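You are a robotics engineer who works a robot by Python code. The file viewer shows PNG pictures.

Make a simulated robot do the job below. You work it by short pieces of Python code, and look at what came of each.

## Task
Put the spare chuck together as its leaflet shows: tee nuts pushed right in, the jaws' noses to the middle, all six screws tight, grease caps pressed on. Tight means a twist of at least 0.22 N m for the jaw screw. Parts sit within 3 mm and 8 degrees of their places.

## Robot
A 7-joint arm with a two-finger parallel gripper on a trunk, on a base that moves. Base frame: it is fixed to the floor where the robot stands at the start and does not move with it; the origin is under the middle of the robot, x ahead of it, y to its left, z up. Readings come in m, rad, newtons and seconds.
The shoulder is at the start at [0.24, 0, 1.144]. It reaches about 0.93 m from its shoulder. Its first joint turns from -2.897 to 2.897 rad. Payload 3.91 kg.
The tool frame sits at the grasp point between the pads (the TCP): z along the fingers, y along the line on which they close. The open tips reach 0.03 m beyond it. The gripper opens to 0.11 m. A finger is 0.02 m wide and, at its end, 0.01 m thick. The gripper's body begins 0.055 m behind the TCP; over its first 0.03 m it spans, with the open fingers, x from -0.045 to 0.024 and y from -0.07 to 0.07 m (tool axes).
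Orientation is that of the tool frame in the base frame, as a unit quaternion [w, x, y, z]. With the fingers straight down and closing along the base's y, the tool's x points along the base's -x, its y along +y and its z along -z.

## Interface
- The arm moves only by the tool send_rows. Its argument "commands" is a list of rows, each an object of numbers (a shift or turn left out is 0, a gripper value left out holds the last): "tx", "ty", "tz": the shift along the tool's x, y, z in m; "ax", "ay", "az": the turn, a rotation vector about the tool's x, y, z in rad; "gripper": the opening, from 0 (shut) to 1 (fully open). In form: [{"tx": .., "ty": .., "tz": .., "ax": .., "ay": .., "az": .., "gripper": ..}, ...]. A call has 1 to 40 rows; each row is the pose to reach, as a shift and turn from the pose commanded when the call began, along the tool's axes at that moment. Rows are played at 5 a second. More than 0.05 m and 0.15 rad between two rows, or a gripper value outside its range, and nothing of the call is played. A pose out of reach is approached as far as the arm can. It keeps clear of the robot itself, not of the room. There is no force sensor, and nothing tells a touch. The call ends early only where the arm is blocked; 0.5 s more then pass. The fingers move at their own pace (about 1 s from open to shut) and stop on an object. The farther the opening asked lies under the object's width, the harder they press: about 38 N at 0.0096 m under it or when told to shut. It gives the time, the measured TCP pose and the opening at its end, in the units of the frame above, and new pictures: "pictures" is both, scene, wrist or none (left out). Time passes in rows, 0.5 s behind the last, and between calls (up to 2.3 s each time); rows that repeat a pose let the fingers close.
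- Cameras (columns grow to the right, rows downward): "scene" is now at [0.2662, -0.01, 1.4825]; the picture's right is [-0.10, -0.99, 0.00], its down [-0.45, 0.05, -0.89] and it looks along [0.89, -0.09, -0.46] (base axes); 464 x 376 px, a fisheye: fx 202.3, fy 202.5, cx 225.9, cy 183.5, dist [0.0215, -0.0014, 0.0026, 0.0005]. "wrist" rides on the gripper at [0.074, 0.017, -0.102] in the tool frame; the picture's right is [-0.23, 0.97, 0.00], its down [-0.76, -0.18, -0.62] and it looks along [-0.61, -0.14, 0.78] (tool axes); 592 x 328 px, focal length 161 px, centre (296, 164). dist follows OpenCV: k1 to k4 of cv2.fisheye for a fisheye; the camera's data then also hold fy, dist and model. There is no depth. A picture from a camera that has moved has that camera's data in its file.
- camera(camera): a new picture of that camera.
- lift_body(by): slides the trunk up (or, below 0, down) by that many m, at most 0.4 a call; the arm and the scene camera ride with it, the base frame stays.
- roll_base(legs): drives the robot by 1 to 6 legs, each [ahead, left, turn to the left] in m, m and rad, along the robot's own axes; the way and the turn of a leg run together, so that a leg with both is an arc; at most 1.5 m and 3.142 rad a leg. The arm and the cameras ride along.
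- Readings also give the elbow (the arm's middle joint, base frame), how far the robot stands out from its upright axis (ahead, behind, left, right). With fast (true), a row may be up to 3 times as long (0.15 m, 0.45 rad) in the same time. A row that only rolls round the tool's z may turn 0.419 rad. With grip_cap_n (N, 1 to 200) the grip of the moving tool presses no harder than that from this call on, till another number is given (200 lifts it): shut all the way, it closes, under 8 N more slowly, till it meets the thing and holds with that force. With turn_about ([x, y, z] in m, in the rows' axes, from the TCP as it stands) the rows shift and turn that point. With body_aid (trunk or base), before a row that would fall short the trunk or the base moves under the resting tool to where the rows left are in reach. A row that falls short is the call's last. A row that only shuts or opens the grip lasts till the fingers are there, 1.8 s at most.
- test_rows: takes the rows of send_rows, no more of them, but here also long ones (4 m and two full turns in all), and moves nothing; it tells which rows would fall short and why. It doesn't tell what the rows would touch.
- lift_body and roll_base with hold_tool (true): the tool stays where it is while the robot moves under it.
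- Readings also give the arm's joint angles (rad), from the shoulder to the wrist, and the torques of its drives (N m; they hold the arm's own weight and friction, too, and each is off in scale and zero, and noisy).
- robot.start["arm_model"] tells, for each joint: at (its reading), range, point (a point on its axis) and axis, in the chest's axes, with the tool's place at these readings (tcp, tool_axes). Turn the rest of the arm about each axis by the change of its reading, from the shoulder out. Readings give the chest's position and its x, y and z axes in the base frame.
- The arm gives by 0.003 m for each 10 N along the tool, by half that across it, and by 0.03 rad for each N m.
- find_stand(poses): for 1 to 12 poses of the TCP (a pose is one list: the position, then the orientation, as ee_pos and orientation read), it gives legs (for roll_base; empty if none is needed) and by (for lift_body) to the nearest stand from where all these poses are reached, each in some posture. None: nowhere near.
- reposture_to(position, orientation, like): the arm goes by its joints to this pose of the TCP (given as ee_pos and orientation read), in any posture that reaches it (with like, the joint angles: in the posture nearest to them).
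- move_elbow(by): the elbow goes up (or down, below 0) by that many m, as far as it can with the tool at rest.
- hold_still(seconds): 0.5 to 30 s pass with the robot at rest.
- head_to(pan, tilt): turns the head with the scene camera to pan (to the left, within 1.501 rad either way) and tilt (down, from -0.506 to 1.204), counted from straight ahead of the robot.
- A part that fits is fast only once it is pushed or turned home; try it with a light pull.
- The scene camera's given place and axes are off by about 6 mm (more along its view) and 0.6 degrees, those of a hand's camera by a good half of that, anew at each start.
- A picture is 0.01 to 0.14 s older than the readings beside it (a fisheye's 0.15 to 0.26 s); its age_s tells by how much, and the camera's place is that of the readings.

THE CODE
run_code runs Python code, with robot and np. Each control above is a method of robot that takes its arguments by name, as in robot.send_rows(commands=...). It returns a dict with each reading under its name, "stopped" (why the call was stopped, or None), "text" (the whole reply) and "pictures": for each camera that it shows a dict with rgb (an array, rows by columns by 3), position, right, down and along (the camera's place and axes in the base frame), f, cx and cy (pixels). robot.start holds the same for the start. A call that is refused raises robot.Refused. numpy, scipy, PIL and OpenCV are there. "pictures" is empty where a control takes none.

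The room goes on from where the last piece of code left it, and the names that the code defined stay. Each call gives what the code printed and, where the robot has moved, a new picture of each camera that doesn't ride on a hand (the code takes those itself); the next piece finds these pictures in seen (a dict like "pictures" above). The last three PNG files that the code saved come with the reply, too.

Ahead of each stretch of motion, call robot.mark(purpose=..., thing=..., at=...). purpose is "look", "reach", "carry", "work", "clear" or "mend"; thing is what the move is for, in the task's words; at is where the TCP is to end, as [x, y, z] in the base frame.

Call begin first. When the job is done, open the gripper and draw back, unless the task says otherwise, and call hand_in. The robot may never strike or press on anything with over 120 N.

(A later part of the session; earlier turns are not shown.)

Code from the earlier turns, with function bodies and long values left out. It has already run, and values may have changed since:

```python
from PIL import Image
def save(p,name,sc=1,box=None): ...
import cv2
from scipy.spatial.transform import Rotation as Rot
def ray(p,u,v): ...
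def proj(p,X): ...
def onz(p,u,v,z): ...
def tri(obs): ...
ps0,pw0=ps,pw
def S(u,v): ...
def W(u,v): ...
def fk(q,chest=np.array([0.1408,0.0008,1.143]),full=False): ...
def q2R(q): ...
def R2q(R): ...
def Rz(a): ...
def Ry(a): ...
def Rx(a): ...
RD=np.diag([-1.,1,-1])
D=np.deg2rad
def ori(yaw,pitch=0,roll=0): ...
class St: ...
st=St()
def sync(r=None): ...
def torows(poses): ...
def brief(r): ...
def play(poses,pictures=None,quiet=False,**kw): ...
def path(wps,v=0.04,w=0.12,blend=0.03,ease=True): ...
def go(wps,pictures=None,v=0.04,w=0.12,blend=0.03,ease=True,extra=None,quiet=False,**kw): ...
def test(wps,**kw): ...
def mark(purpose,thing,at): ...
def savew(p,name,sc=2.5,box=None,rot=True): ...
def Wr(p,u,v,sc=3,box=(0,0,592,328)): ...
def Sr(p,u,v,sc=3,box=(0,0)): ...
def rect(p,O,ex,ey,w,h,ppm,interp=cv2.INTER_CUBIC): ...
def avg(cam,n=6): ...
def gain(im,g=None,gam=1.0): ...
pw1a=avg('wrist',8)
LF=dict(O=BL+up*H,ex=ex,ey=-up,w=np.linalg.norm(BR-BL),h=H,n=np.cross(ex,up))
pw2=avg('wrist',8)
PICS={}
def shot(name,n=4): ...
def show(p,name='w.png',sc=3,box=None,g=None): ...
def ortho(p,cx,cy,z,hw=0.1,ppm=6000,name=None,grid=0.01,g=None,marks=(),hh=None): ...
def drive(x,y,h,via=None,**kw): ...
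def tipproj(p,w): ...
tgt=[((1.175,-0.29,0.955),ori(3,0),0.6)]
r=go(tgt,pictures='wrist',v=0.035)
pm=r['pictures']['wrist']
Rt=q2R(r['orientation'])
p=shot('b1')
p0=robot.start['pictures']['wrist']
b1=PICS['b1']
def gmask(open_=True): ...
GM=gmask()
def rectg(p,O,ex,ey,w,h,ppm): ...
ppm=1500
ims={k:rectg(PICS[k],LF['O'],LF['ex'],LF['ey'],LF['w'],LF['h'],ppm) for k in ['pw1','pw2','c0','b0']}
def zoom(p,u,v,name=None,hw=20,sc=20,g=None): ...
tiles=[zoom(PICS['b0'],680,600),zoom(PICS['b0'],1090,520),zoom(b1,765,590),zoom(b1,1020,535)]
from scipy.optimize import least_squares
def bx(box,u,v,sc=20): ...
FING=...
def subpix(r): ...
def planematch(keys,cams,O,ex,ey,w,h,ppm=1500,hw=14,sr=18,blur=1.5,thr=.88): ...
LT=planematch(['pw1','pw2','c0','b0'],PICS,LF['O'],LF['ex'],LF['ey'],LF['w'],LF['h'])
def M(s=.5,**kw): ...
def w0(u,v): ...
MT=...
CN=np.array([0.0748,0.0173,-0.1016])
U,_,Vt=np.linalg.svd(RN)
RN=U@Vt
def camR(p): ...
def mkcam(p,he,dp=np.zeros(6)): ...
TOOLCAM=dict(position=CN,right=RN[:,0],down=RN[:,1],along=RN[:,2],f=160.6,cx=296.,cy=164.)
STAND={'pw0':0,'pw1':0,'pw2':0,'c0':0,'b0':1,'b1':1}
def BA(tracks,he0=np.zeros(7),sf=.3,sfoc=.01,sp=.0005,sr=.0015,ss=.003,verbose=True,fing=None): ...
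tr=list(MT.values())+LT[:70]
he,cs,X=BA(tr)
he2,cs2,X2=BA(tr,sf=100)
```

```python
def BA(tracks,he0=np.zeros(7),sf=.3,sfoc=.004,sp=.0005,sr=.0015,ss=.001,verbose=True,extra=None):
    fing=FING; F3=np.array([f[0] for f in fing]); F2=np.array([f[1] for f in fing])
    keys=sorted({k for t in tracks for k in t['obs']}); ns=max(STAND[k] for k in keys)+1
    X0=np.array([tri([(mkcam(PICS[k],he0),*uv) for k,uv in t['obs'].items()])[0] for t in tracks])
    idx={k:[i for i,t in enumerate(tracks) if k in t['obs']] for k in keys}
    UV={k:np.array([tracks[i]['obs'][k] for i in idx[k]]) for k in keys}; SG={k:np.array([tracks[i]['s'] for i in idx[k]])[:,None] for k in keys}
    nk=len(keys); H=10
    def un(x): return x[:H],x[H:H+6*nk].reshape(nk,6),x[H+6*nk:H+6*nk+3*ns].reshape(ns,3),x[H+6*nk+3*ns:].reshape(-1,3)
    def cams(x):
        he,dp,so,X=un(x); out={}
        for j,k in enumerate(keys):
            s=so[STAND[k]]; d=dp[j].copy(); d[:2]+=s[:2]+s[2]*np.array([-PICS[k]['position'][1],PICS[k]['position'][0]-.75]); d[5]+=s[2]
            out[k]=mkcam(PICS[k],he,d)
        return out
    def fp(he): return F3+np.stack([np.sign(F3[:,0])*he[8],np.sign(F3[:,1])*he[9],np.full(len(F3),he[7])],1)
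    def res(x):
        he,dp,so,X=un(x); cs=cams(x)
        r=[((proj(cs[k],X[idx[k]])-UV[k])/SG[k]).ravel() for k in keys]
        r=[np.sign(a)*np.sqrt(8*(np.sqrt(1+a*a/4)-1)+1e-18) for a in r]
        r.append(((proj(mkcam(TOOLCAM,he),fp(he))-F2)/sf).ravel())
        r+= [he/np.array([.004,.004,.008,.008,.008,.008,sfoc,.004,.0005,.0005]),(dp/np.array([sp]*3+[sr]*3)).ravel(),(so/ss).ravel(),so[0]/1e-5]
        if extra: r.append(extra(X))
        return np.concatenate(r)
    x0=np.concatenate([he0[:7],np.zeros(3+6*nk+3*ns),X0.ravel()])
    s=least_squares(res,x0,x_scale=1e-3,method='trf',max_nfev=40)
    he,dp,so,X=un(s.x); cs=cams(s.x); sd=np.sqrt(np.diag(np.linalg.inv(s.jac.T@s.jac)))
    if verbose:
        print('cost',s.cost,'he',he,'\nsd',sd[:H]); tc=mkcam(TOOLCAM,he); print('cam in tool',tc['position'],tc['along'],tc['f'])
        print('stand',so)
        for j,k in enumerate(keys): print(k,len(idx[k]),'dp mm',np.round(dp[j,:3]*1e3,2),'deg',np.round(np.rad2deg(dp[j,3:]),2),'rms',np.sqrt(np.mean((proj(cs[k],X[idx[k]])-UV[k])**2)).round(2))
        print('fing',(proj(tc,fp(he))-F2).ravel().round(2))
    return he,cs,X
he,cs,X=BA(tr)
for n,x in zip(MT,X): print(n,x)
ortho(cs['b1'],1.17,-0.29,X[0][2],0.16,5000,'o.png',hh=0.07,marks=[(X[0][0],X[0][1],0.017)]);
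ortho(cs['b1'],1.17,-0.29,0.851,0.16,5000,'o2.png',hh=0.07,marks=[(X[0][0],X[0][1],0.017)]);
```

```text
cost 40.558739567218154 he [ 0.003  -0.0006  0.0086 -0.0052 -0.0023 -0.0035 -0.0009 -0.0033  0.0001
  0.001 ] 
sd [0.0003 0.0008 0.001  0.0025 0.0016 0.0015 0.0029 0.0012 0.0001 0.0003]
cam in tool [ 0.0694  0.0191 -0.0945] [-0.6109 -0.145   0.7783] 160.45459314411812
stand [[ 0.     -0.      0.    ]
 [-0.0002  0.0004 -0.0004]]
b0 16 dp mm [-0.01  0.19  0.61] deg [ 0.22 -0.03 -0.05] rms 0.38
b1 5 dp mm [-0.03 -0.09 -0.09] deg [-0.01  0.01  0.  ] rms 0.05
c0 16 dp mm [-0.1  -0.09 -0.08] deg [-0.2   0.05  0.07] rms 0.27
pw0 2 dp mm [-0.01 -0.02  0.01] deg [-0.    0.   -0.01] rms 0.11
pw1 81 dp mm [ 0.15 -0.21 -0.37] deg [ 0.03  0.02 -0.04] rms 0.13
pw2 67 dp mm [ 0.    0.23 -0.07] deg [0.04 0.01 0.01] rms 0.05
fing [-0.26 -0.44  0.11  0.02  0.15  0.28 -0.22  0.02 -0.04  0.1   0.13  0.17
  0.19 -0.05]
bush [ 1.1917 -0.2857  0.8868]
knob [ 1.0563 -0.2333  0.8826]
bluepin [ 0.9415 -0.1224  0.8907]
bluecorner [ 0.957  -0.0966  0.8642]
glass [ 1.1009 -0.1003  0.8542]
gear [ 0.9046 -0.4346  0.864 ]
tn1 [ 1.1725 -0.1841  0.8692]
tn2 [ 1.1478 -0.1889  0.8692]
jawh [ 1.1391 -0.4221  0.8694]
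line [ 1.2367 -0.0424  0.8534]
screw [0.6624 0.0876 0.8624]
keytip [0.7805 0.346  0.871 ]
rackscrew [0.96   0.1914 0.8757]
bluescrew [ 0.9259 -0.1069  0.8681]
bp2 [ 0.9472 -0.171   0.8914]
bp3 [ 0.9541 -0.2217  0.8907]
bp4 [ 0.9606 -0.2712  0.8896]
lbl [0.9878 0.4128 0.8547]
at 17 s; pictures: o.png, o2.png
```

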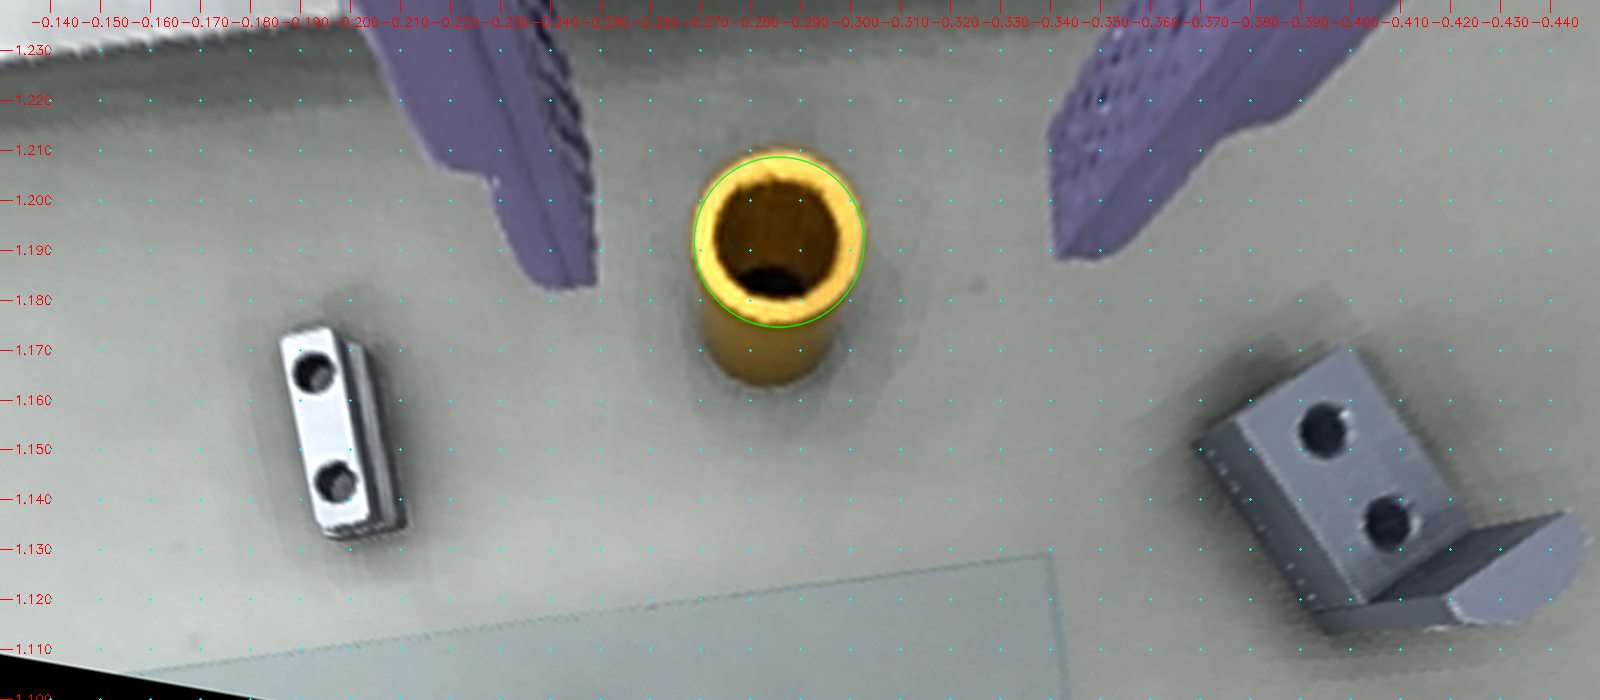

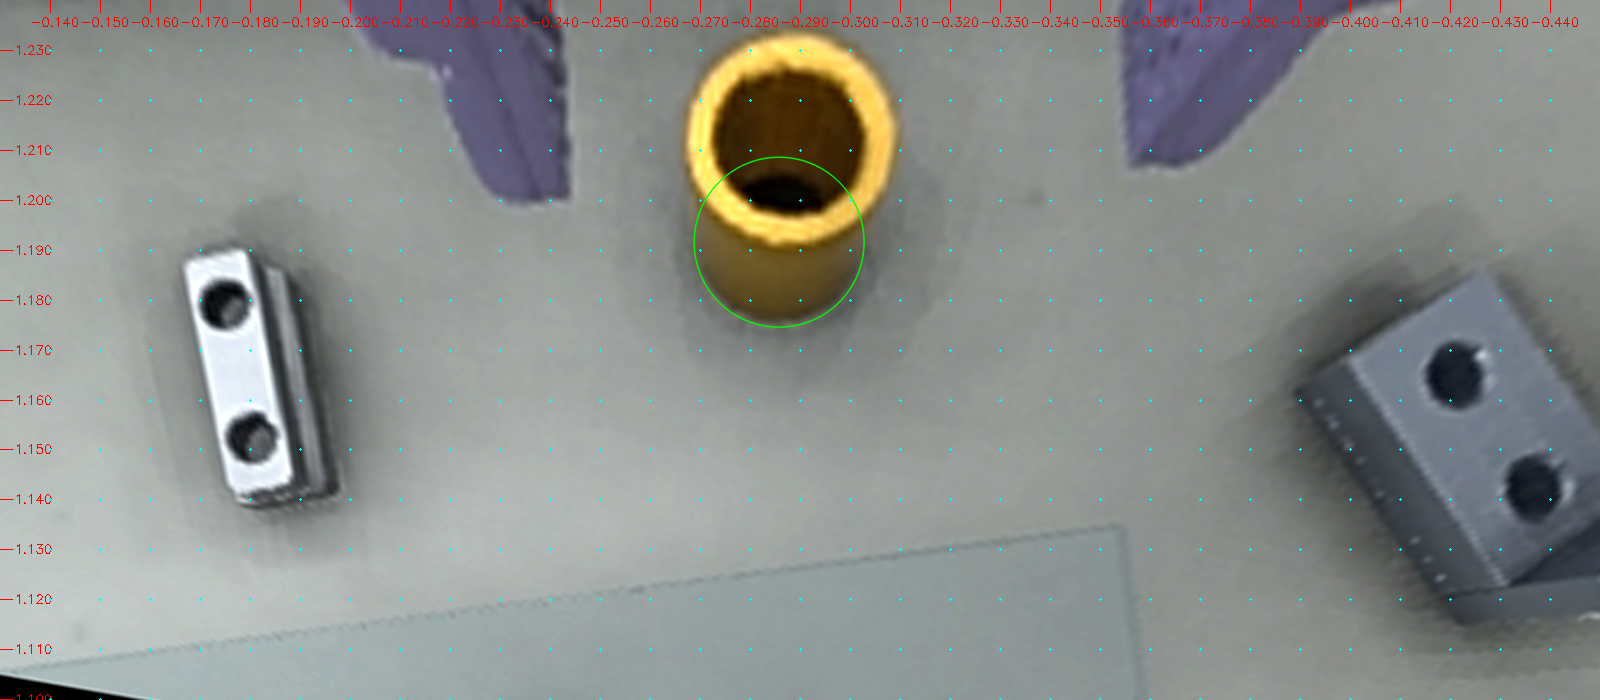

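```python
HE=he.copy(); SID=1
def toolof(p):
    R=camR(p)@RN.T; return np.array(p['position'])-R@CN,R
def shot(name,n=4):
    p=avg('wrist',n); p['tcp'],p['R']=toolof(p); p['cmd']=(st.p.copy(),st.R.copy()); p['q']=np.array(st.r['joint angles']); p['gw']=st.r['grip_width']
    PICS[name]=p; STAND[name]=SID
    print(name,'tcp(cam)',p['tcp'],'minus cmd mm',np.round((p['tcp']-st.p)*1e3,1),'deg',np.round(np.rad2deg(Rot.from_matrix(p['R']@st.R.T).as_rotvec()),2))
    return mkcam(p,HE)
def C(name): return mkcam(PICS[name],HE)
def toolview(p): 
    "the picture with the camera given in the tool frame"
    return dict(mkcam(TOOLCAM,HE),rgb=p['rgb'])
def G(w): return w/0.11
g=np.array([1.1935,-0.2857,0.899]); R=ori(3,0)
mark('reach','bush',g)
r=go([(g+[0,0,0.03],R,G(.056)),(g,R,G(.05),0.02)],v=0.03,blend=0.015,extra=[(g,R,0.0)])
p=shot('b2'); show(p)
```

```text
t 18.8 pos [ 1.1925 -0.2863  0.9001] err mm [-1.  -0.6  1.1] rot err deg [-0.11 -0.    0.21] grip 0.0333 stopped None
   q [0.578, 1.463, -1.511, 0.778, 1.452, -1.536, 0.267] tau [0.28, 16.04, 7.61, 0.42, 0.09, 0.03, -0.04] elbow [0.8393, -0.3657, 1.1209]
b2 tcp(cam) [ 1.1933 -0.2847  0.9   ] minus cmd mm [-0.2  1.   1. ] deg [-0.08  0.04  0.21]
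at 19 s; pictures: scene, w.png
```

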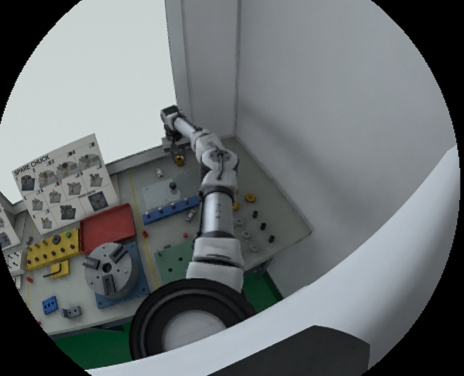

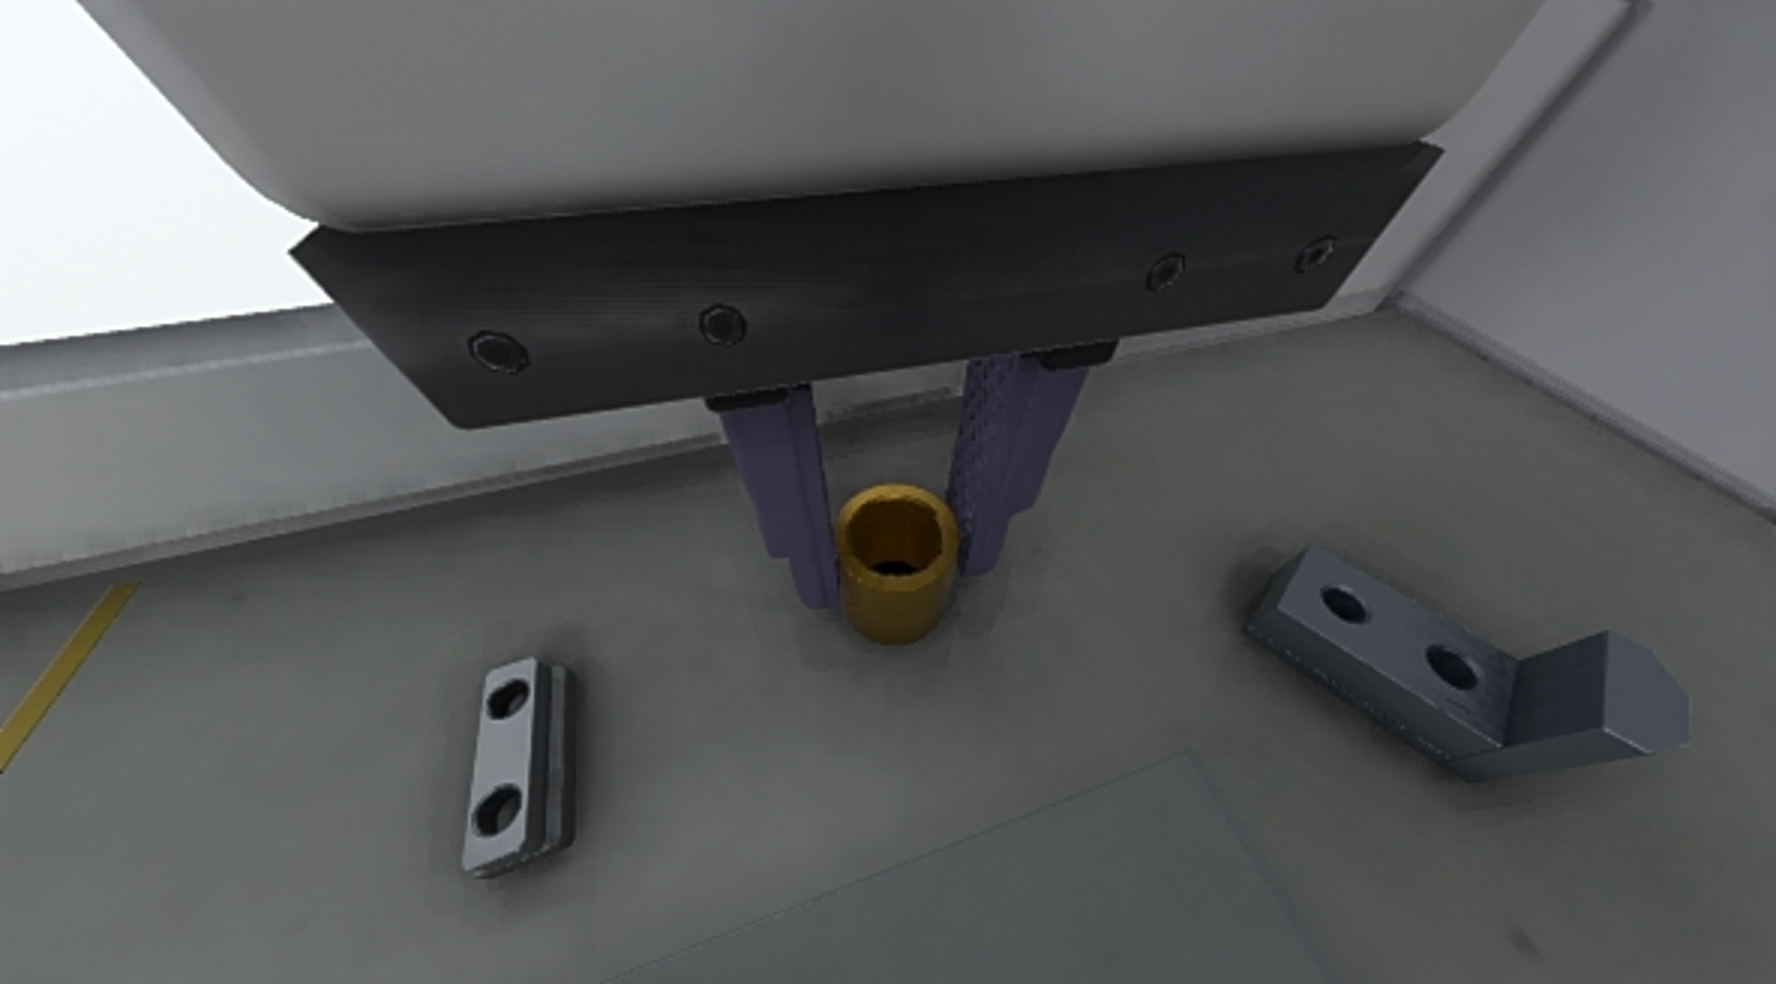

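```python
tgt=[(st.p+[-0.015,0,0.07],ori(6,0),0.0,0.03),((0.95,-0.14,1.03),ori(35,0),0.0),((0.746,0.018,1.02),ori(67,0),0.0)]
test(tgt,blend=0.06)
mark('carry','bush',(0.746,0.018,0.965))
r=go(tgt,blend=0.06)
p=shot('c1'); show(p)
```

```text
every row is in reach
t 22.7 pos [0.7446 0.0164 1.0199] err mm [-1.4 -1.6 -0.1] rot err deg [-0.03 -0.16  0.16] grip 0.0333 stopped None
   q [0.452, 1.609, -1.395, 2.297, 1.717, -1.679, 0.806] tau [-0.05, 9.03, 9.91, -1.41, 0.01, 0.11, -0.02] elbow [0.8552, -0.3254, 1.1828]
c1 tcp(cam) [0.7442 0.0175 1.0197] minus cmd mm [-1.8 -0.5 -0.3] deg [-0.13  0.01  0.1 ]
at 23 s; pictures: scene, w.png
```

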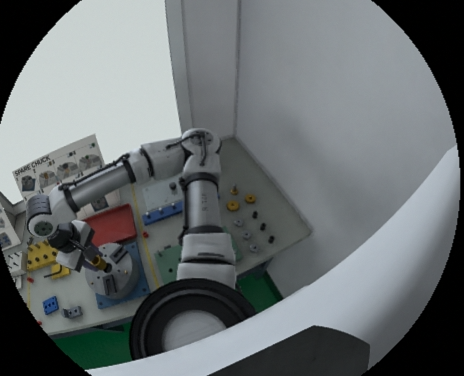

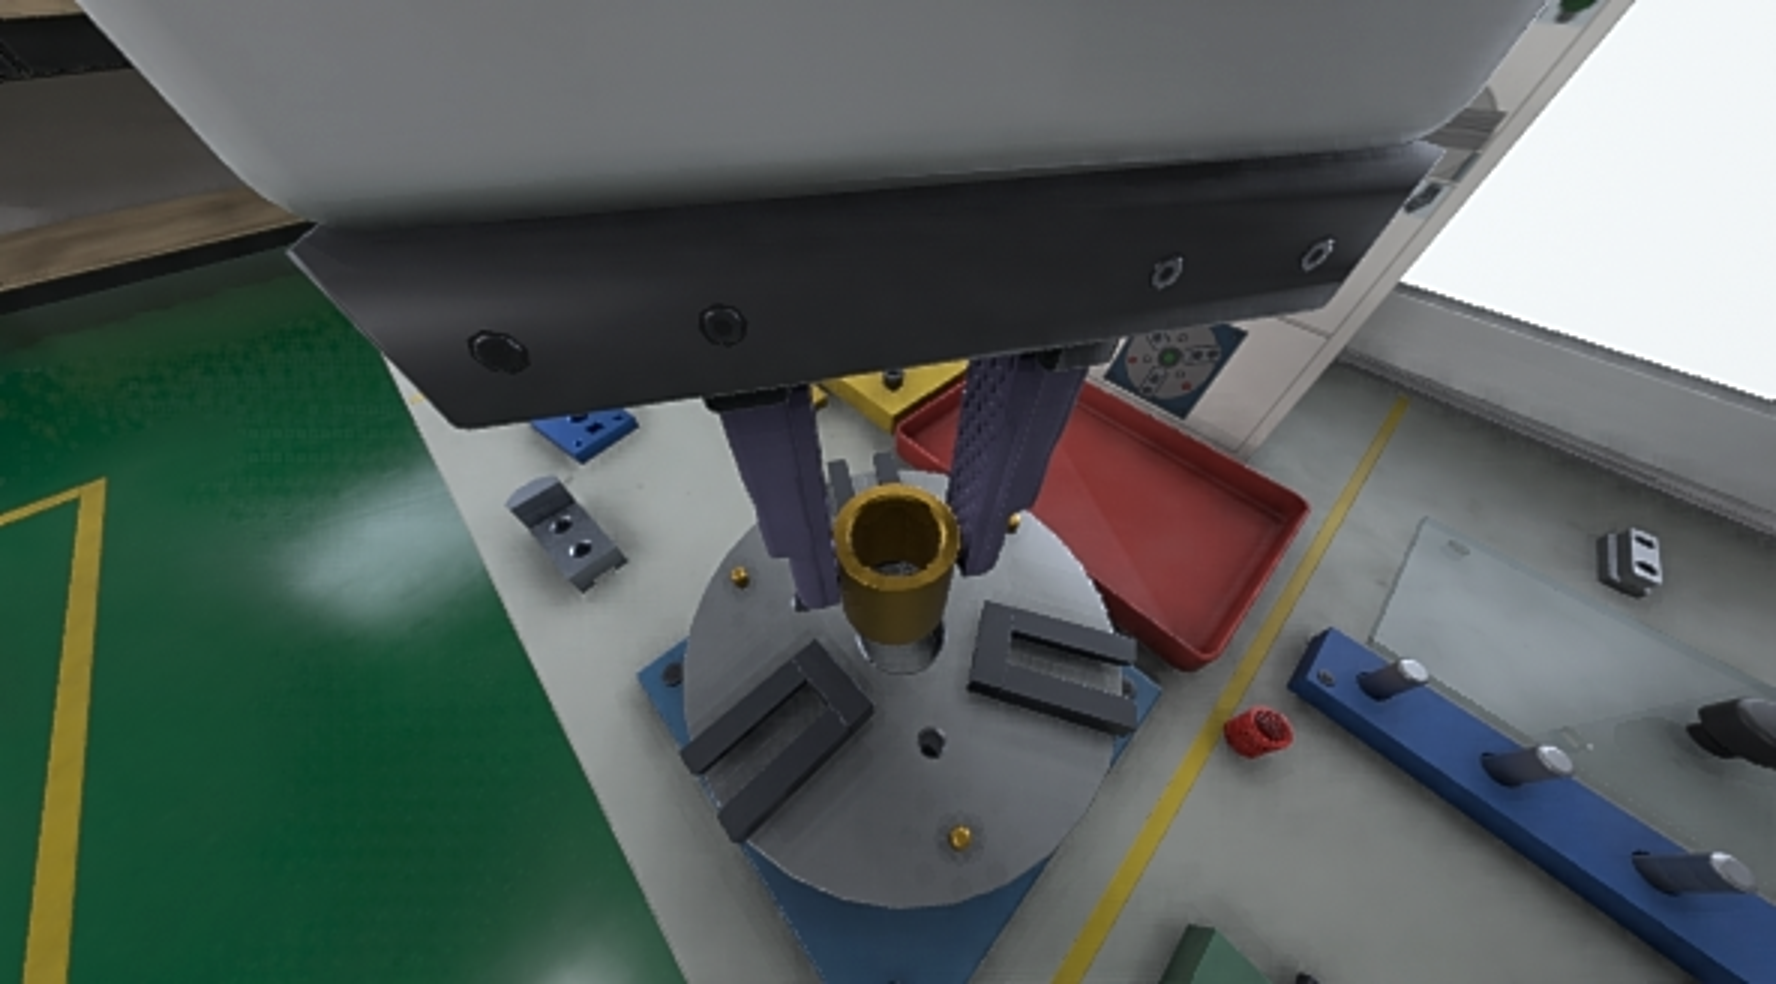

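```python
MT.update(ph=M(c0=(993,671),c1=(931,742),s=.3),nipR=M(c0=(1067,676),c1=(961,836)),nipL=M(c0=(767,798),c1=(738,572)),
 bl1=M(c0=(885,733),c1=(815,640)),bl2=M(c0=(964,700),c1=(872,708)),bl3=M(c0=(968,614),c1=(967,681)),bl4=M(c0=(913,572),c1=(987,601)),
 tn1=M(b0=(901,463),b1=(606,693),b2=(508,698)),tn2=M(b0=(912,488),b1=(607,767),b2=(497,811)),jawh=M(b0=(1229,471),b1=(1260,671),b2=(1452,667)),
 jawh2=M(b1=(1194,627),b2=(1344,604)),glass2=M(b1=(1079,730),b2=(1191,750)),
 line=M(b0=(722,432),b1=(309,611),b2=(128,584),c1=(1406,399)),
 bluepin=M(pw1=(1530,775),b0=(820,865),c0=(1012,398),c1=(1410,672)),bp2=M(pw1=(1597,751),b0=(938,832),c0=(1066,383),c1=(1552,761)),bp3=M(pw1=(1660,729),b0=(1051,797),c1=(1729,872)),
 bluescrew=M(pw1=(1545,843),b0=(787,917),c0=(997,435),c1=(1326,678)),bluecorner=M(pw1=(1452,808),b0=(768,830),c0=(970,413),c1=(1331,628)),
 screw=M(c0=(774,966),pw0=w0(660,436),c1=(673,674)),glass=M(pw1=(1256,692),b0=(787,566),pw2=(1595,785),c1=(1425,518),s=1),
 jn1=M(pw0=w0(731,414),c1=(580,549)),jn2=M(pw0=w0(747,409),c1=(560,525)))
tr=list(MT.values())+LT[:70]
he,cs,X=BA(tr,HE)
for n,x in zip(MT,X): print(n,x)
z=X[list(MT).index('ph')][2]
a=ortho(cs['c0'],0.75,0.018,z,0.1,4500,g=1.8);b=ortho(cs['c1'],0.75,0.018,z,0.1,4500,g=1.8)
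Image.fromarray(np.hstack([a,b])).save('o.png')
```

```text
cost 52.24296019597165 he [ 0.0032 -0.0008  0.0083 -0.0057 -0.0036 -0.0042 -0.0005 -0.003   0.0001
  0.0011] 
sd [0.0002 0.0007 0.0009 0.0022 0.0013 0.0013 0.0026 0.0011 0.0001 0.0003]
cam in tool [ 0.0697  0.0194 -0.0946] [-0.611  -0.1464  0.778 ] 160.52512082829514
stand [[ 0.      0.      0.    ]
 [-0.     -0.0002 -0.0004]]
b0 16 dp mm [-0.01  0.3   0.63] deg [ 0.25 -0.03 -0.05] rms 0.38
b1 7 dp mm [ 0.07 -0.05 -0.07] deg [-0.01 -0.    0.01] rms 0.07
b2 6 dp mm [-0.22 -0.15 -0.18] deg [-0.03  0.03 -0.  ] rms 0.07
c0 23 dp mm [-0.23  0.02  0.08] deg [-0.17  0.06  0.04] rms 0.25
c1 17 dp mm [ 0.15 -0.16 -0.05] deg [-0.05 -0.06  0.02] rms 0.31
pw0 4 dp mm [ 0.07 -0.05  0.09] deg [-0.02 -0.03 -0.  ] rms 0.15
pw1 81 dp mm [ 0.12 -0.1  -0.42] deg [ 0.04  0.02 -0.02] rms 0.16
pw2 67 dp mm [ 0.05  0.2  -0.08] deg [0.04 0.   0.03] rms 0.06
fing [-0.28 -0.38  0.09  0.08  0.21  0.24 -0.16 -0.01  0.    0.12  0.09  0.17
  0.14 -0.06]
bush [ 1.1915 -0.2863  0.887 ]
knob [ 1.0563 -0.234   0.8825]
bluepin [ 0.9414 -0.1228  0.8898]
bluecorner [ 0.957  -0.0971  0.865 ]
glass [ 1.1007 -0.1007  0.8546]
gear [ 0.9044 -0.4357  0.8639]
tn1 [ 1.1724 -0.1848  0.8694]
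tn2 [ 1.1479 -0.1896  0.8691]
jawh [ 1.1392 -0.423   0.8692]
line [ 1.2369 -0.0428  0.8529]
screw [0.6618 0.0874 0.8655]
keytip [0.7802 0.3453 0.8716]
rackscrew [0.9601 0.1913 0.8751]
bluescrew [ 0.9259 -0.1073  0.8679]
bp2 [ 0.9471 -0.1719  0.8907]
bp3 [ 0.9541 -0.2223  0.8898]
bp4 [ 0.9605 -0.272   0.8894]
lbl [0.9878 0.4128 0.8544]
ph [ 0.7341 -0.0198  0.9323]
nipR [ 0.7238 -0.0452  0.9405]
nipL [0.7083 0.0728 0.942 ]
bl1 [0.7188 0.0297 0.9437]
bl2 [ 0.7226 -0.0017  0.9448]
bl3 [ 0.7538 -0.0139  0.9464]
bl4 [0.7788 0.0035 0.9468]
jawh2 [ 1.1596 -0.4093  0.8685]
glass2 [ 1.1344 -0.3546  0.8529]
jn1 [0.643  0.1903 0.8677]
jn2 [0.6382 0.2126 0.8703]
at 23 s; pictures: o.png
```

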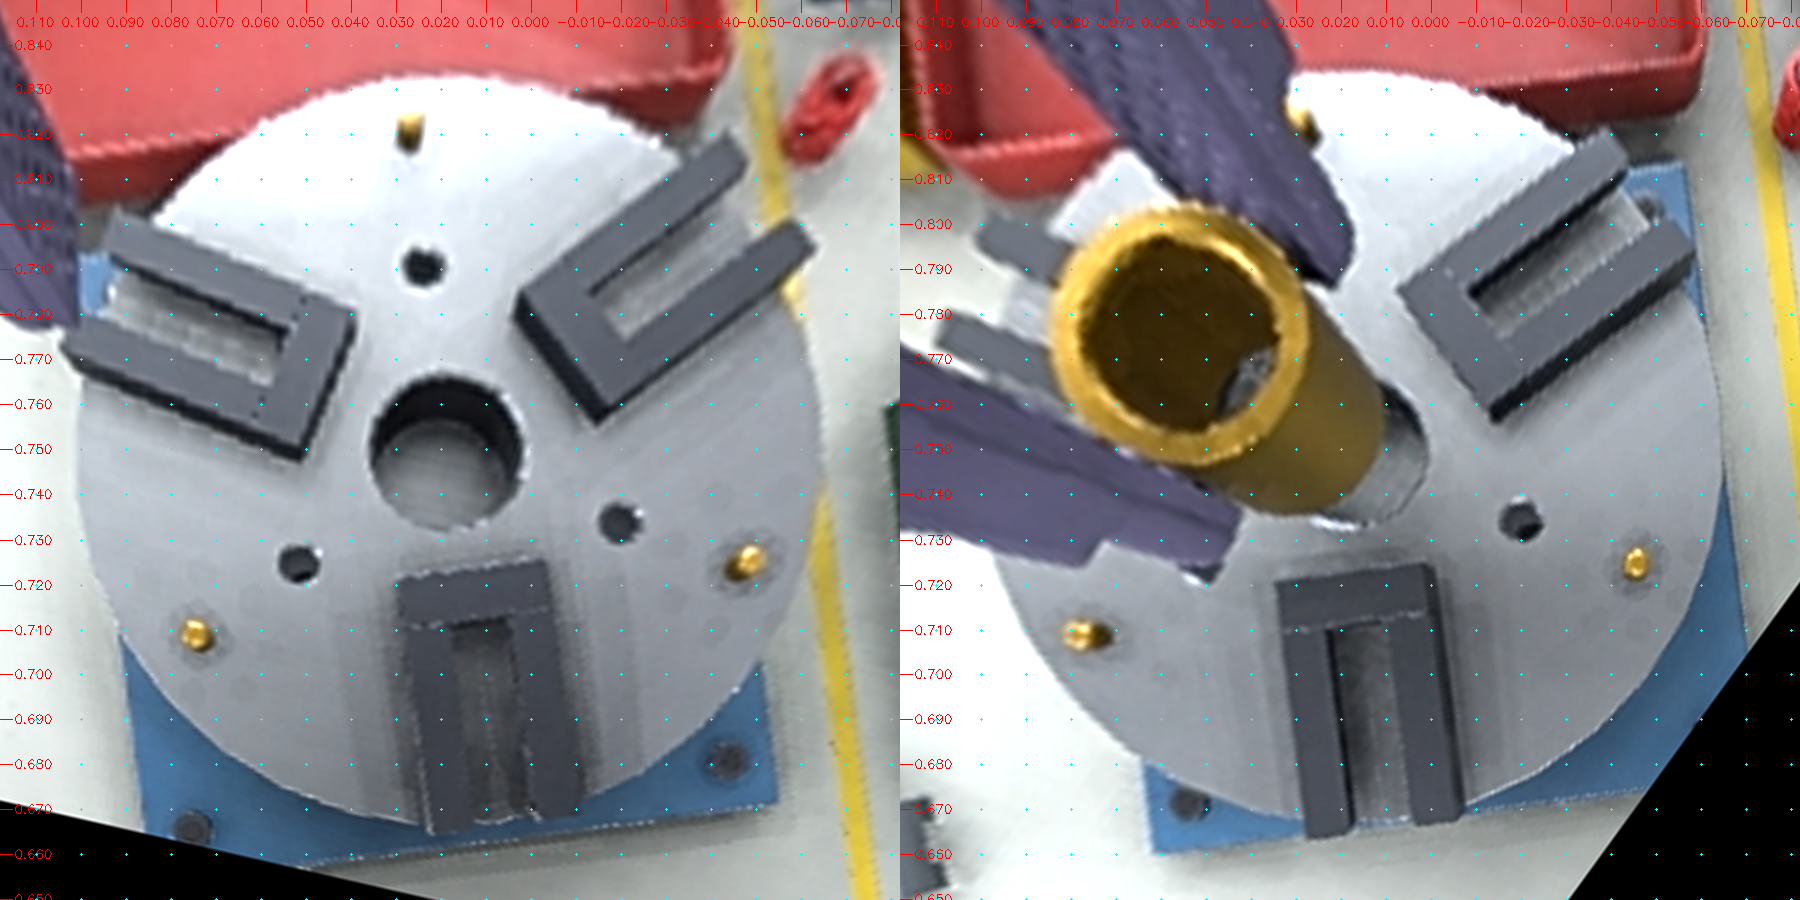

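```python
from scipy.ndimage import map_coordinates
HE=he.copy()
def circ(c,r,n=40,a0=0,a1=360,R=np.eye(3)):
    a=D(np.linspace(a0,a1,n,endpoint=(a1-a0)%360!=0))
    return np.array(c)+r*np.stack([np.cos(a),np.sin(a),0*a],1)@R.T,np.stack([-np.sin(a),np.cos(a),0*a],1)@R.T
def seg(a,b,n=10,m=.1):
    a,b=np.array(a,float),np.array(b,float);t=np.linspace(m,1-m,n)[:,None]
    return a+t*(b-a),np.tile((b-a)/np.linalg.norm(b-a),(n,1))
def cat(l): return np.vstack([a[0] for a in l]),np.vstack([a[1] for a in l])
def findedges(p,X,T,sr=2.0,mask=None,thr=5):
    uv=proj(p,X); t=proj(p,X+T*1e-4)-uv; t/=np.linalg.norm(t,axis=1)[:,None]; n=np.stack([-t[:,1],t[:,0]],1)
    s=np.arange(-sr-.5,sr+.51,.125); im=p['rgb'].astype(np.float32)
    prof=0
    for dt in (-.7,0,.7):
        pts=uv[:,None]+s[None,:,None]*n[:,None]+dt*t[:,None]
        prof=prof+np.stack([map_coordinates(im[...,c],[pts[...,1],pts[...,0]],order=3,mode='nearest') for c in range(3)],-1)/3
    g=np.linalg.norm(prof[:,8:]-prof[:,:-8],axis=-1)/np.sqrt(3); ss=s[4:-4]
    i=(g*np.exp(-.5*(ss/(sr*.9))**2)).argmax(1)
    ii=np.arange(len(i))
    for _ in range(6):
        i=np.clip(i,1,len(ss)-2); i=i+(g[ii,i+1]>g[ii,i])*1-((g[ii,i-1]>g[ii,i])&(g[ii,i+1]<=g[ii,i]))*1
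    ok=(i>0)&(i<len(ss)-1); i=np.clip(i,1,len(ss)-2); ok&=g[ii,i]>thr
    e=uv+ss[i][:,None]*n
    ok&=(uv[:,0]>3)&(uv[:,0]<588)&(uv[:,1]>3)&(uv[:,1]<324)
    if mask is not None: ok&=mask[np.clip(uv[:,1].round().astype(int),0,327),np.clip(uv[:,0].round().astype(int),0,591)]>0
    return e,n,ok
def polymask(*polys,base=True):
    m=np.ones((328,592),np.uint8)
    for poly in list(polys)+([[(60,0),(1560,0),(1455,150),(1325,320),(455,438),(280,250)]] if base else []):
        a=np.array(poly,float); cv2.fillPoly(m,[np.round(np.stack([591.5-a[:,0]/3,327.5-a[:,1]/3],1)).astype(np.int32)],0)
    return cv2.erode(m,np.ones((3,3)))
def efit(model,x0,pics,masks=None,prior=None,srs=(3,2,1.5,1.2),verbose=True,thr=5):
    "model(x,j)->(X,T) for picture j"
    x=np.array(x0,float); x0=x.copy(); masks=masks or [None]*len(pics)
    for sr in srs:
        E=[findedges(p,*model(x,j),sr,masks[j],thr) for j,p in enumerate(pics)]
        def res(x):
            r=[(((proj(p,model(x,j)[0])-E[j][0])*E[j][1]).sum(1)[E[j][2]])/.25 for j,p in enumerate(pics)]
            r=np.concatenate(r); r=np.sign(r)*np.sqrt(2*np.log1p(r*r/2)+1e-18)
            return r if prior is None else np.concatenate([r,(x-x0)/np.array(prior)])
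        s=least_squares(res,x,x_scale=1e-3); x=s.x
    if verbose:
        sd=np.sqrt(np.diag(np.linalg.pinv(s.jac.T@s.jac)))
        print('fit',np.round(x*1e3,2).tolist(),'\n  sd',np.round(sd*1e3,2).tolist(),'n',[int(e[2].sum()) for e in E],'rms',np.sqrt(np.mean(s.fun**2)).round(2))
    return x
def overlay(p,X,name=None,sc=10,pad=14,g=None,box=None,col=(0,255,0)):
    uv=proj(p,X)
    if box is None:
        box=[int(max(0,uv[:,0].min()-pad)),int(max(0,uv[:,1].min()-pad)),int(min(592,uv[:,0].max()+pad)),int(min(328,uv[:,1].max()+pad))]
    im=np.array(Image.fromarray(gain(p['rgb'][box[1]:box[3],box[0]:box[2]],g)).resize(((box[2]-box[0])*sc,(box[3]-box[1])*sc),Image.BICUBIC))
    for u,v in uv: cv2.circle(im,(int((u+.5-box[0])*sc),int((v+.5-box[1])*sc)),1,col,-1)
    im=im[::-1,::-1].copy()
    if name: Image.fromarray(im).save(name)
    return im
def side(ims,name):
    h=max(i.shape[0] for i in ims); im=np.hstack([np.pad(i,((0,h-i.shape[0]),(0,6),(0,0))) for i in ims])
    im=Image.fromarray(im)
    if im.width>1900: im=im.resize((1900,int(im.height*1900/im.width)),Image.LANCZOS)
    im.save(name)
# chuck: cx,cy,z,yaw,Rout,rbore,rpc,rph,zb,r0,r1,hw,sw,rs
def chuck(x,j=0,parts='rbhk'):
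    cx,cy,z,yw,Ro,rb,rpc,rph,zb,r0,r1,hw,sw,rs=x; L=[]; c=np.array([cx,cy,z]); y=np.rad2deg(yw)
    if 'b' in parts: L.append(circ(c,rb,50))
    for k in range(3):
        if 'r' in parts: L.append(circ(c,Ro,30,y+120*k-42,y+120*k+42))
        if 'h' in parts: L.append(circ(c+Rz(yw+D(120*k))@[rpc,0,0],rph,16))
        if 'k' in parts:
            Rk=Rz(yw+D(60+120*k)); P=lambda a,b:np.array([cx,cy,zb])+Rk@[a,b,0]
            L+=[seg(P(r0,-hw),P(r0,hw),10),seg(P(rs,-sw),P(rs,sw),4,.2)]
            for s in(1,-1): L+=[seg(P(r0,s*hw),P(r1,s*hw),14),seg(P(rs,s*sw),P(r1,s*sw),12),seg(P(r1,s*sw),P(r1,s*hw),3,.25)]
    return cat(L)
MK={'c0':GM,'c1':polymask([(700,390),(1120,340),(1000,580),(960,590),(930,640),(860,645),(800,615),(765,560)])}
CH=efit(chuck,[.7502,.0186,.9323,D(7),.0825,.017,.041,.0045,.945,.027,.0815,.0155,.0065,.039],[C('c0'),C('c1')],[MK['c0'],MK['c1']])
for k in ('c0','c1'):
    efit(lambda x,j:chuck(np.r_[x,CH[4:8],CH[8]+x[2]-CH[2],CH[9:]]),CH[:4],[C(k)],[MK[k]])
side([overlay(C(k),chuck(CH)[0],sc=6,g=1.8) for k in ('c0','c1')],'o.png')
tv=toolview(PICS['c1'])
def bushm(x,j):
    return cat([circ(x[:3]+[0,0,.001],x[3],20,120,240),circ(x[:3],x[4],40),circ(x[:3]+[0,0,x[5]],x[3]-.0008,16,-60,60)])
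xb=efit(bushm,[0,0,.013,.017,.0122,.034],[tv],prior=[.01,.01,.0003,.001,.002,.003])
overlay(tv,bushm(xb,0)[0],'t.png',14);
```

```text
fit [750.08, 18.86, 931.77, 128.12, 83.22, 17.3, 41.55, 4.39, 944.22, 28.96, 83.54, 15.67, 6.44, 39.84] 
  sd [0.04, 0.02, 0.13, 0.38, 0.05, 0.06, 0.07, 0.05, 0.1, 0.06, 0.07, 0.03, 0.03, 0.08] n [370, 242] rms 0.93
fit [750.19, 18.88, 931.57, 127.64] 
  sd [0.03, 0.03, 0.08, 0.57] n [371] rms 0.92
fit [749.94, 18.89, 931.77, 129.48] 
  sd [0.04, 0.04, 0.08, 0.59] n [245] rms 0.94
fit [0.69, 0.12, 12.99, 17.96, 12.2, 33.5] 
  sd [0.2, 0.07, 0.3, 0.1, 0.06, 0.45] n [68] rms 0.96
at 23 s; pictures: o.png, t.png
```

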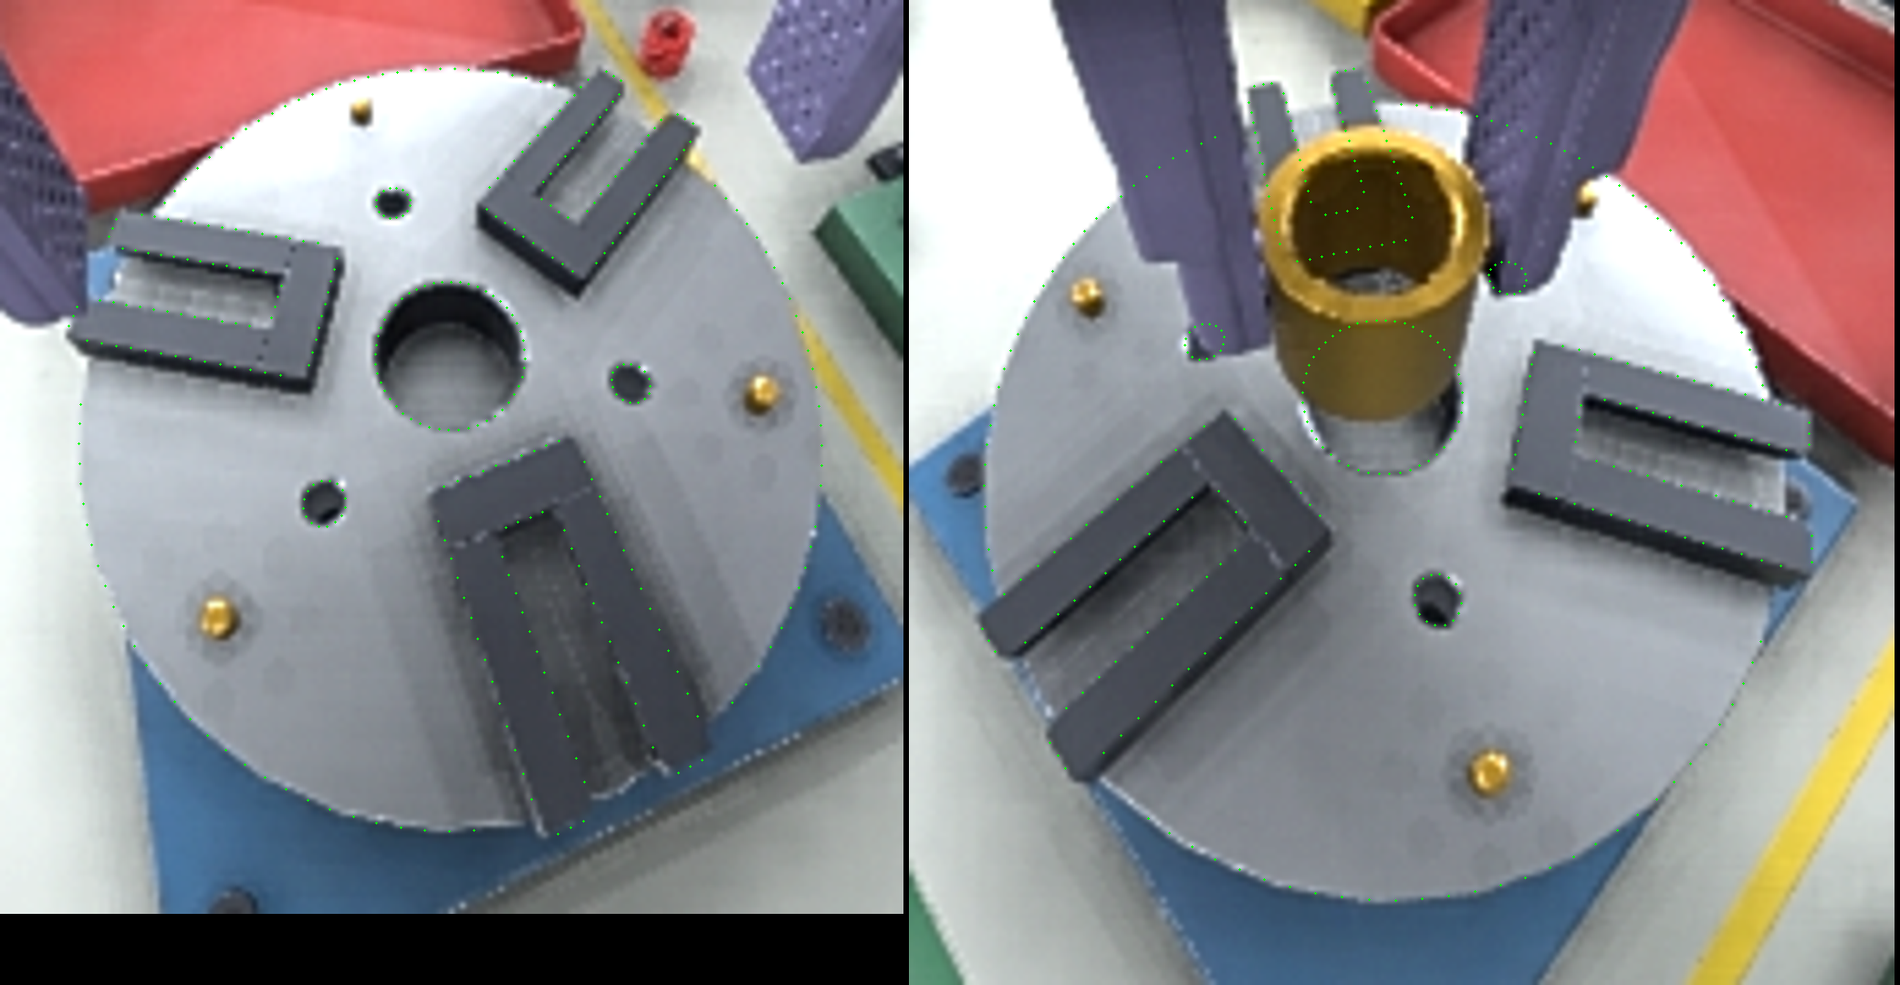

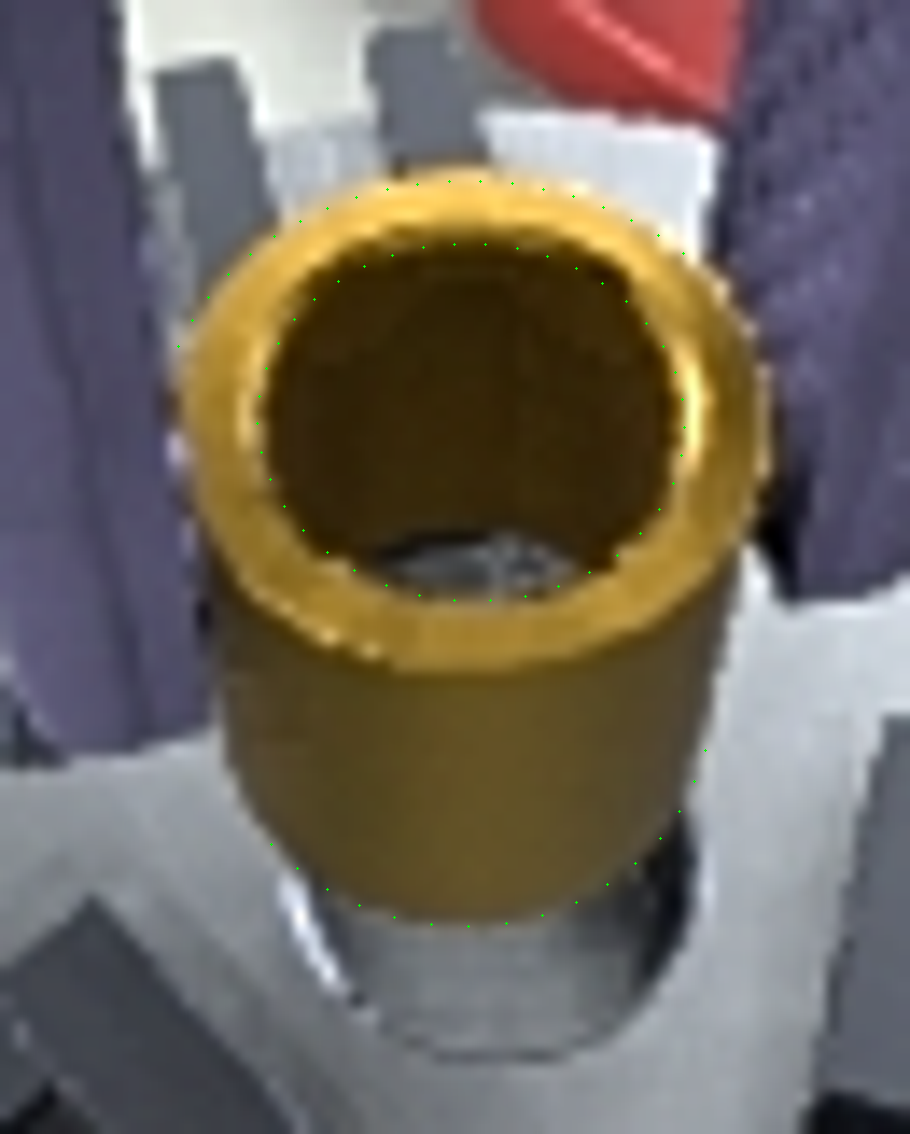

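```python
def cyl(p,c,r,z0,z1,far=True,near=True,sides=True,R=np.eye(3),sgn=1,ch=0.0,nearTop=False,span=65):
    "silhouette of an upright cylinder; z0 = end toward the camera, z1 = far end (local z along R)"
    c=np.array([c[0],c[1],0.]) if len(c)==2 else np.array(c)
    d=R.T@(np.array(p['position'])-c); a=np.rad2deg(np.arctan2(d[1],d[0])); h=np.rad2deg(np.arccos(min(.99,r/np.hypot(d[0],d[1]))))
    Z=R[:,2]; L=[]
    if far: L.append(circ(c+Z*z0,r,24,a+180-span-15,a+180+span+15,R))
    if nearTop: L.append(circ(c+Z*z0,r,18,a-span,a+span,R))
    if near: L.append(circ(c+Z*z1,r-ch,18,a-span,a+span,R))
    if sides:
        for s in(1,-1):
            e=c+r*R@[np.cos(D(a+s*h)),np.sin(D(a+s*h)),0]; L.append(seg(e+Z*z0,e+Z*z1,8,.15))
    return cat(L)
pp=[C('b0'),C('b1')]
f=lambda x,j:cat([cyl(pp[j],x[:2],x[3],x[2],x[4]),circ([x[0],x[1],x[2]],x[5],30)])
xw=efit(f,[1.1922,-.2863,.887,.0172,.853,.0122],pp)
f2=lambda x,j:cat([cyl(tv,x[:2],x[3],x[2],x[4]),circ([x[0],x[1],x[2]],x[5],30)])
xb=efit(f2,[0,0,.013,xw[3],.047,.0122],[tv],prior=[.01,.01,.005,.00005,.005,.002])
side([overlay(pp[1],f(xw,1)[0],sc=16),overlay(tv,f2(xb,0)[0],sc=12)],'t.png')
cc=C('c0'); fb=lambda x,j:circ([CH[0],CH[1],x[0]],CH[5],20,-50,40)
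print(efit(fb,[.905],[cc]))
```

```text
fit [1190.88, -285.79, 889.26, 16.64, 854.4, 12.1] 
  sd [0.15, 0.07, 0.25, 0.08, 0.34, 0.07] n [86, 83] rms 1.1
fit [1.14, 0.06, 11.07, 16.64, 46.85, 12.9] 
  sd [0.3, 0.1, 0.44, 0.05, 0.78, 0.08] n [83] rms 1.05
fit [905.74] 
  sd [0.27] n [20] rms 0.66
[0.9057]
at 23 s; pictures: t.png
```

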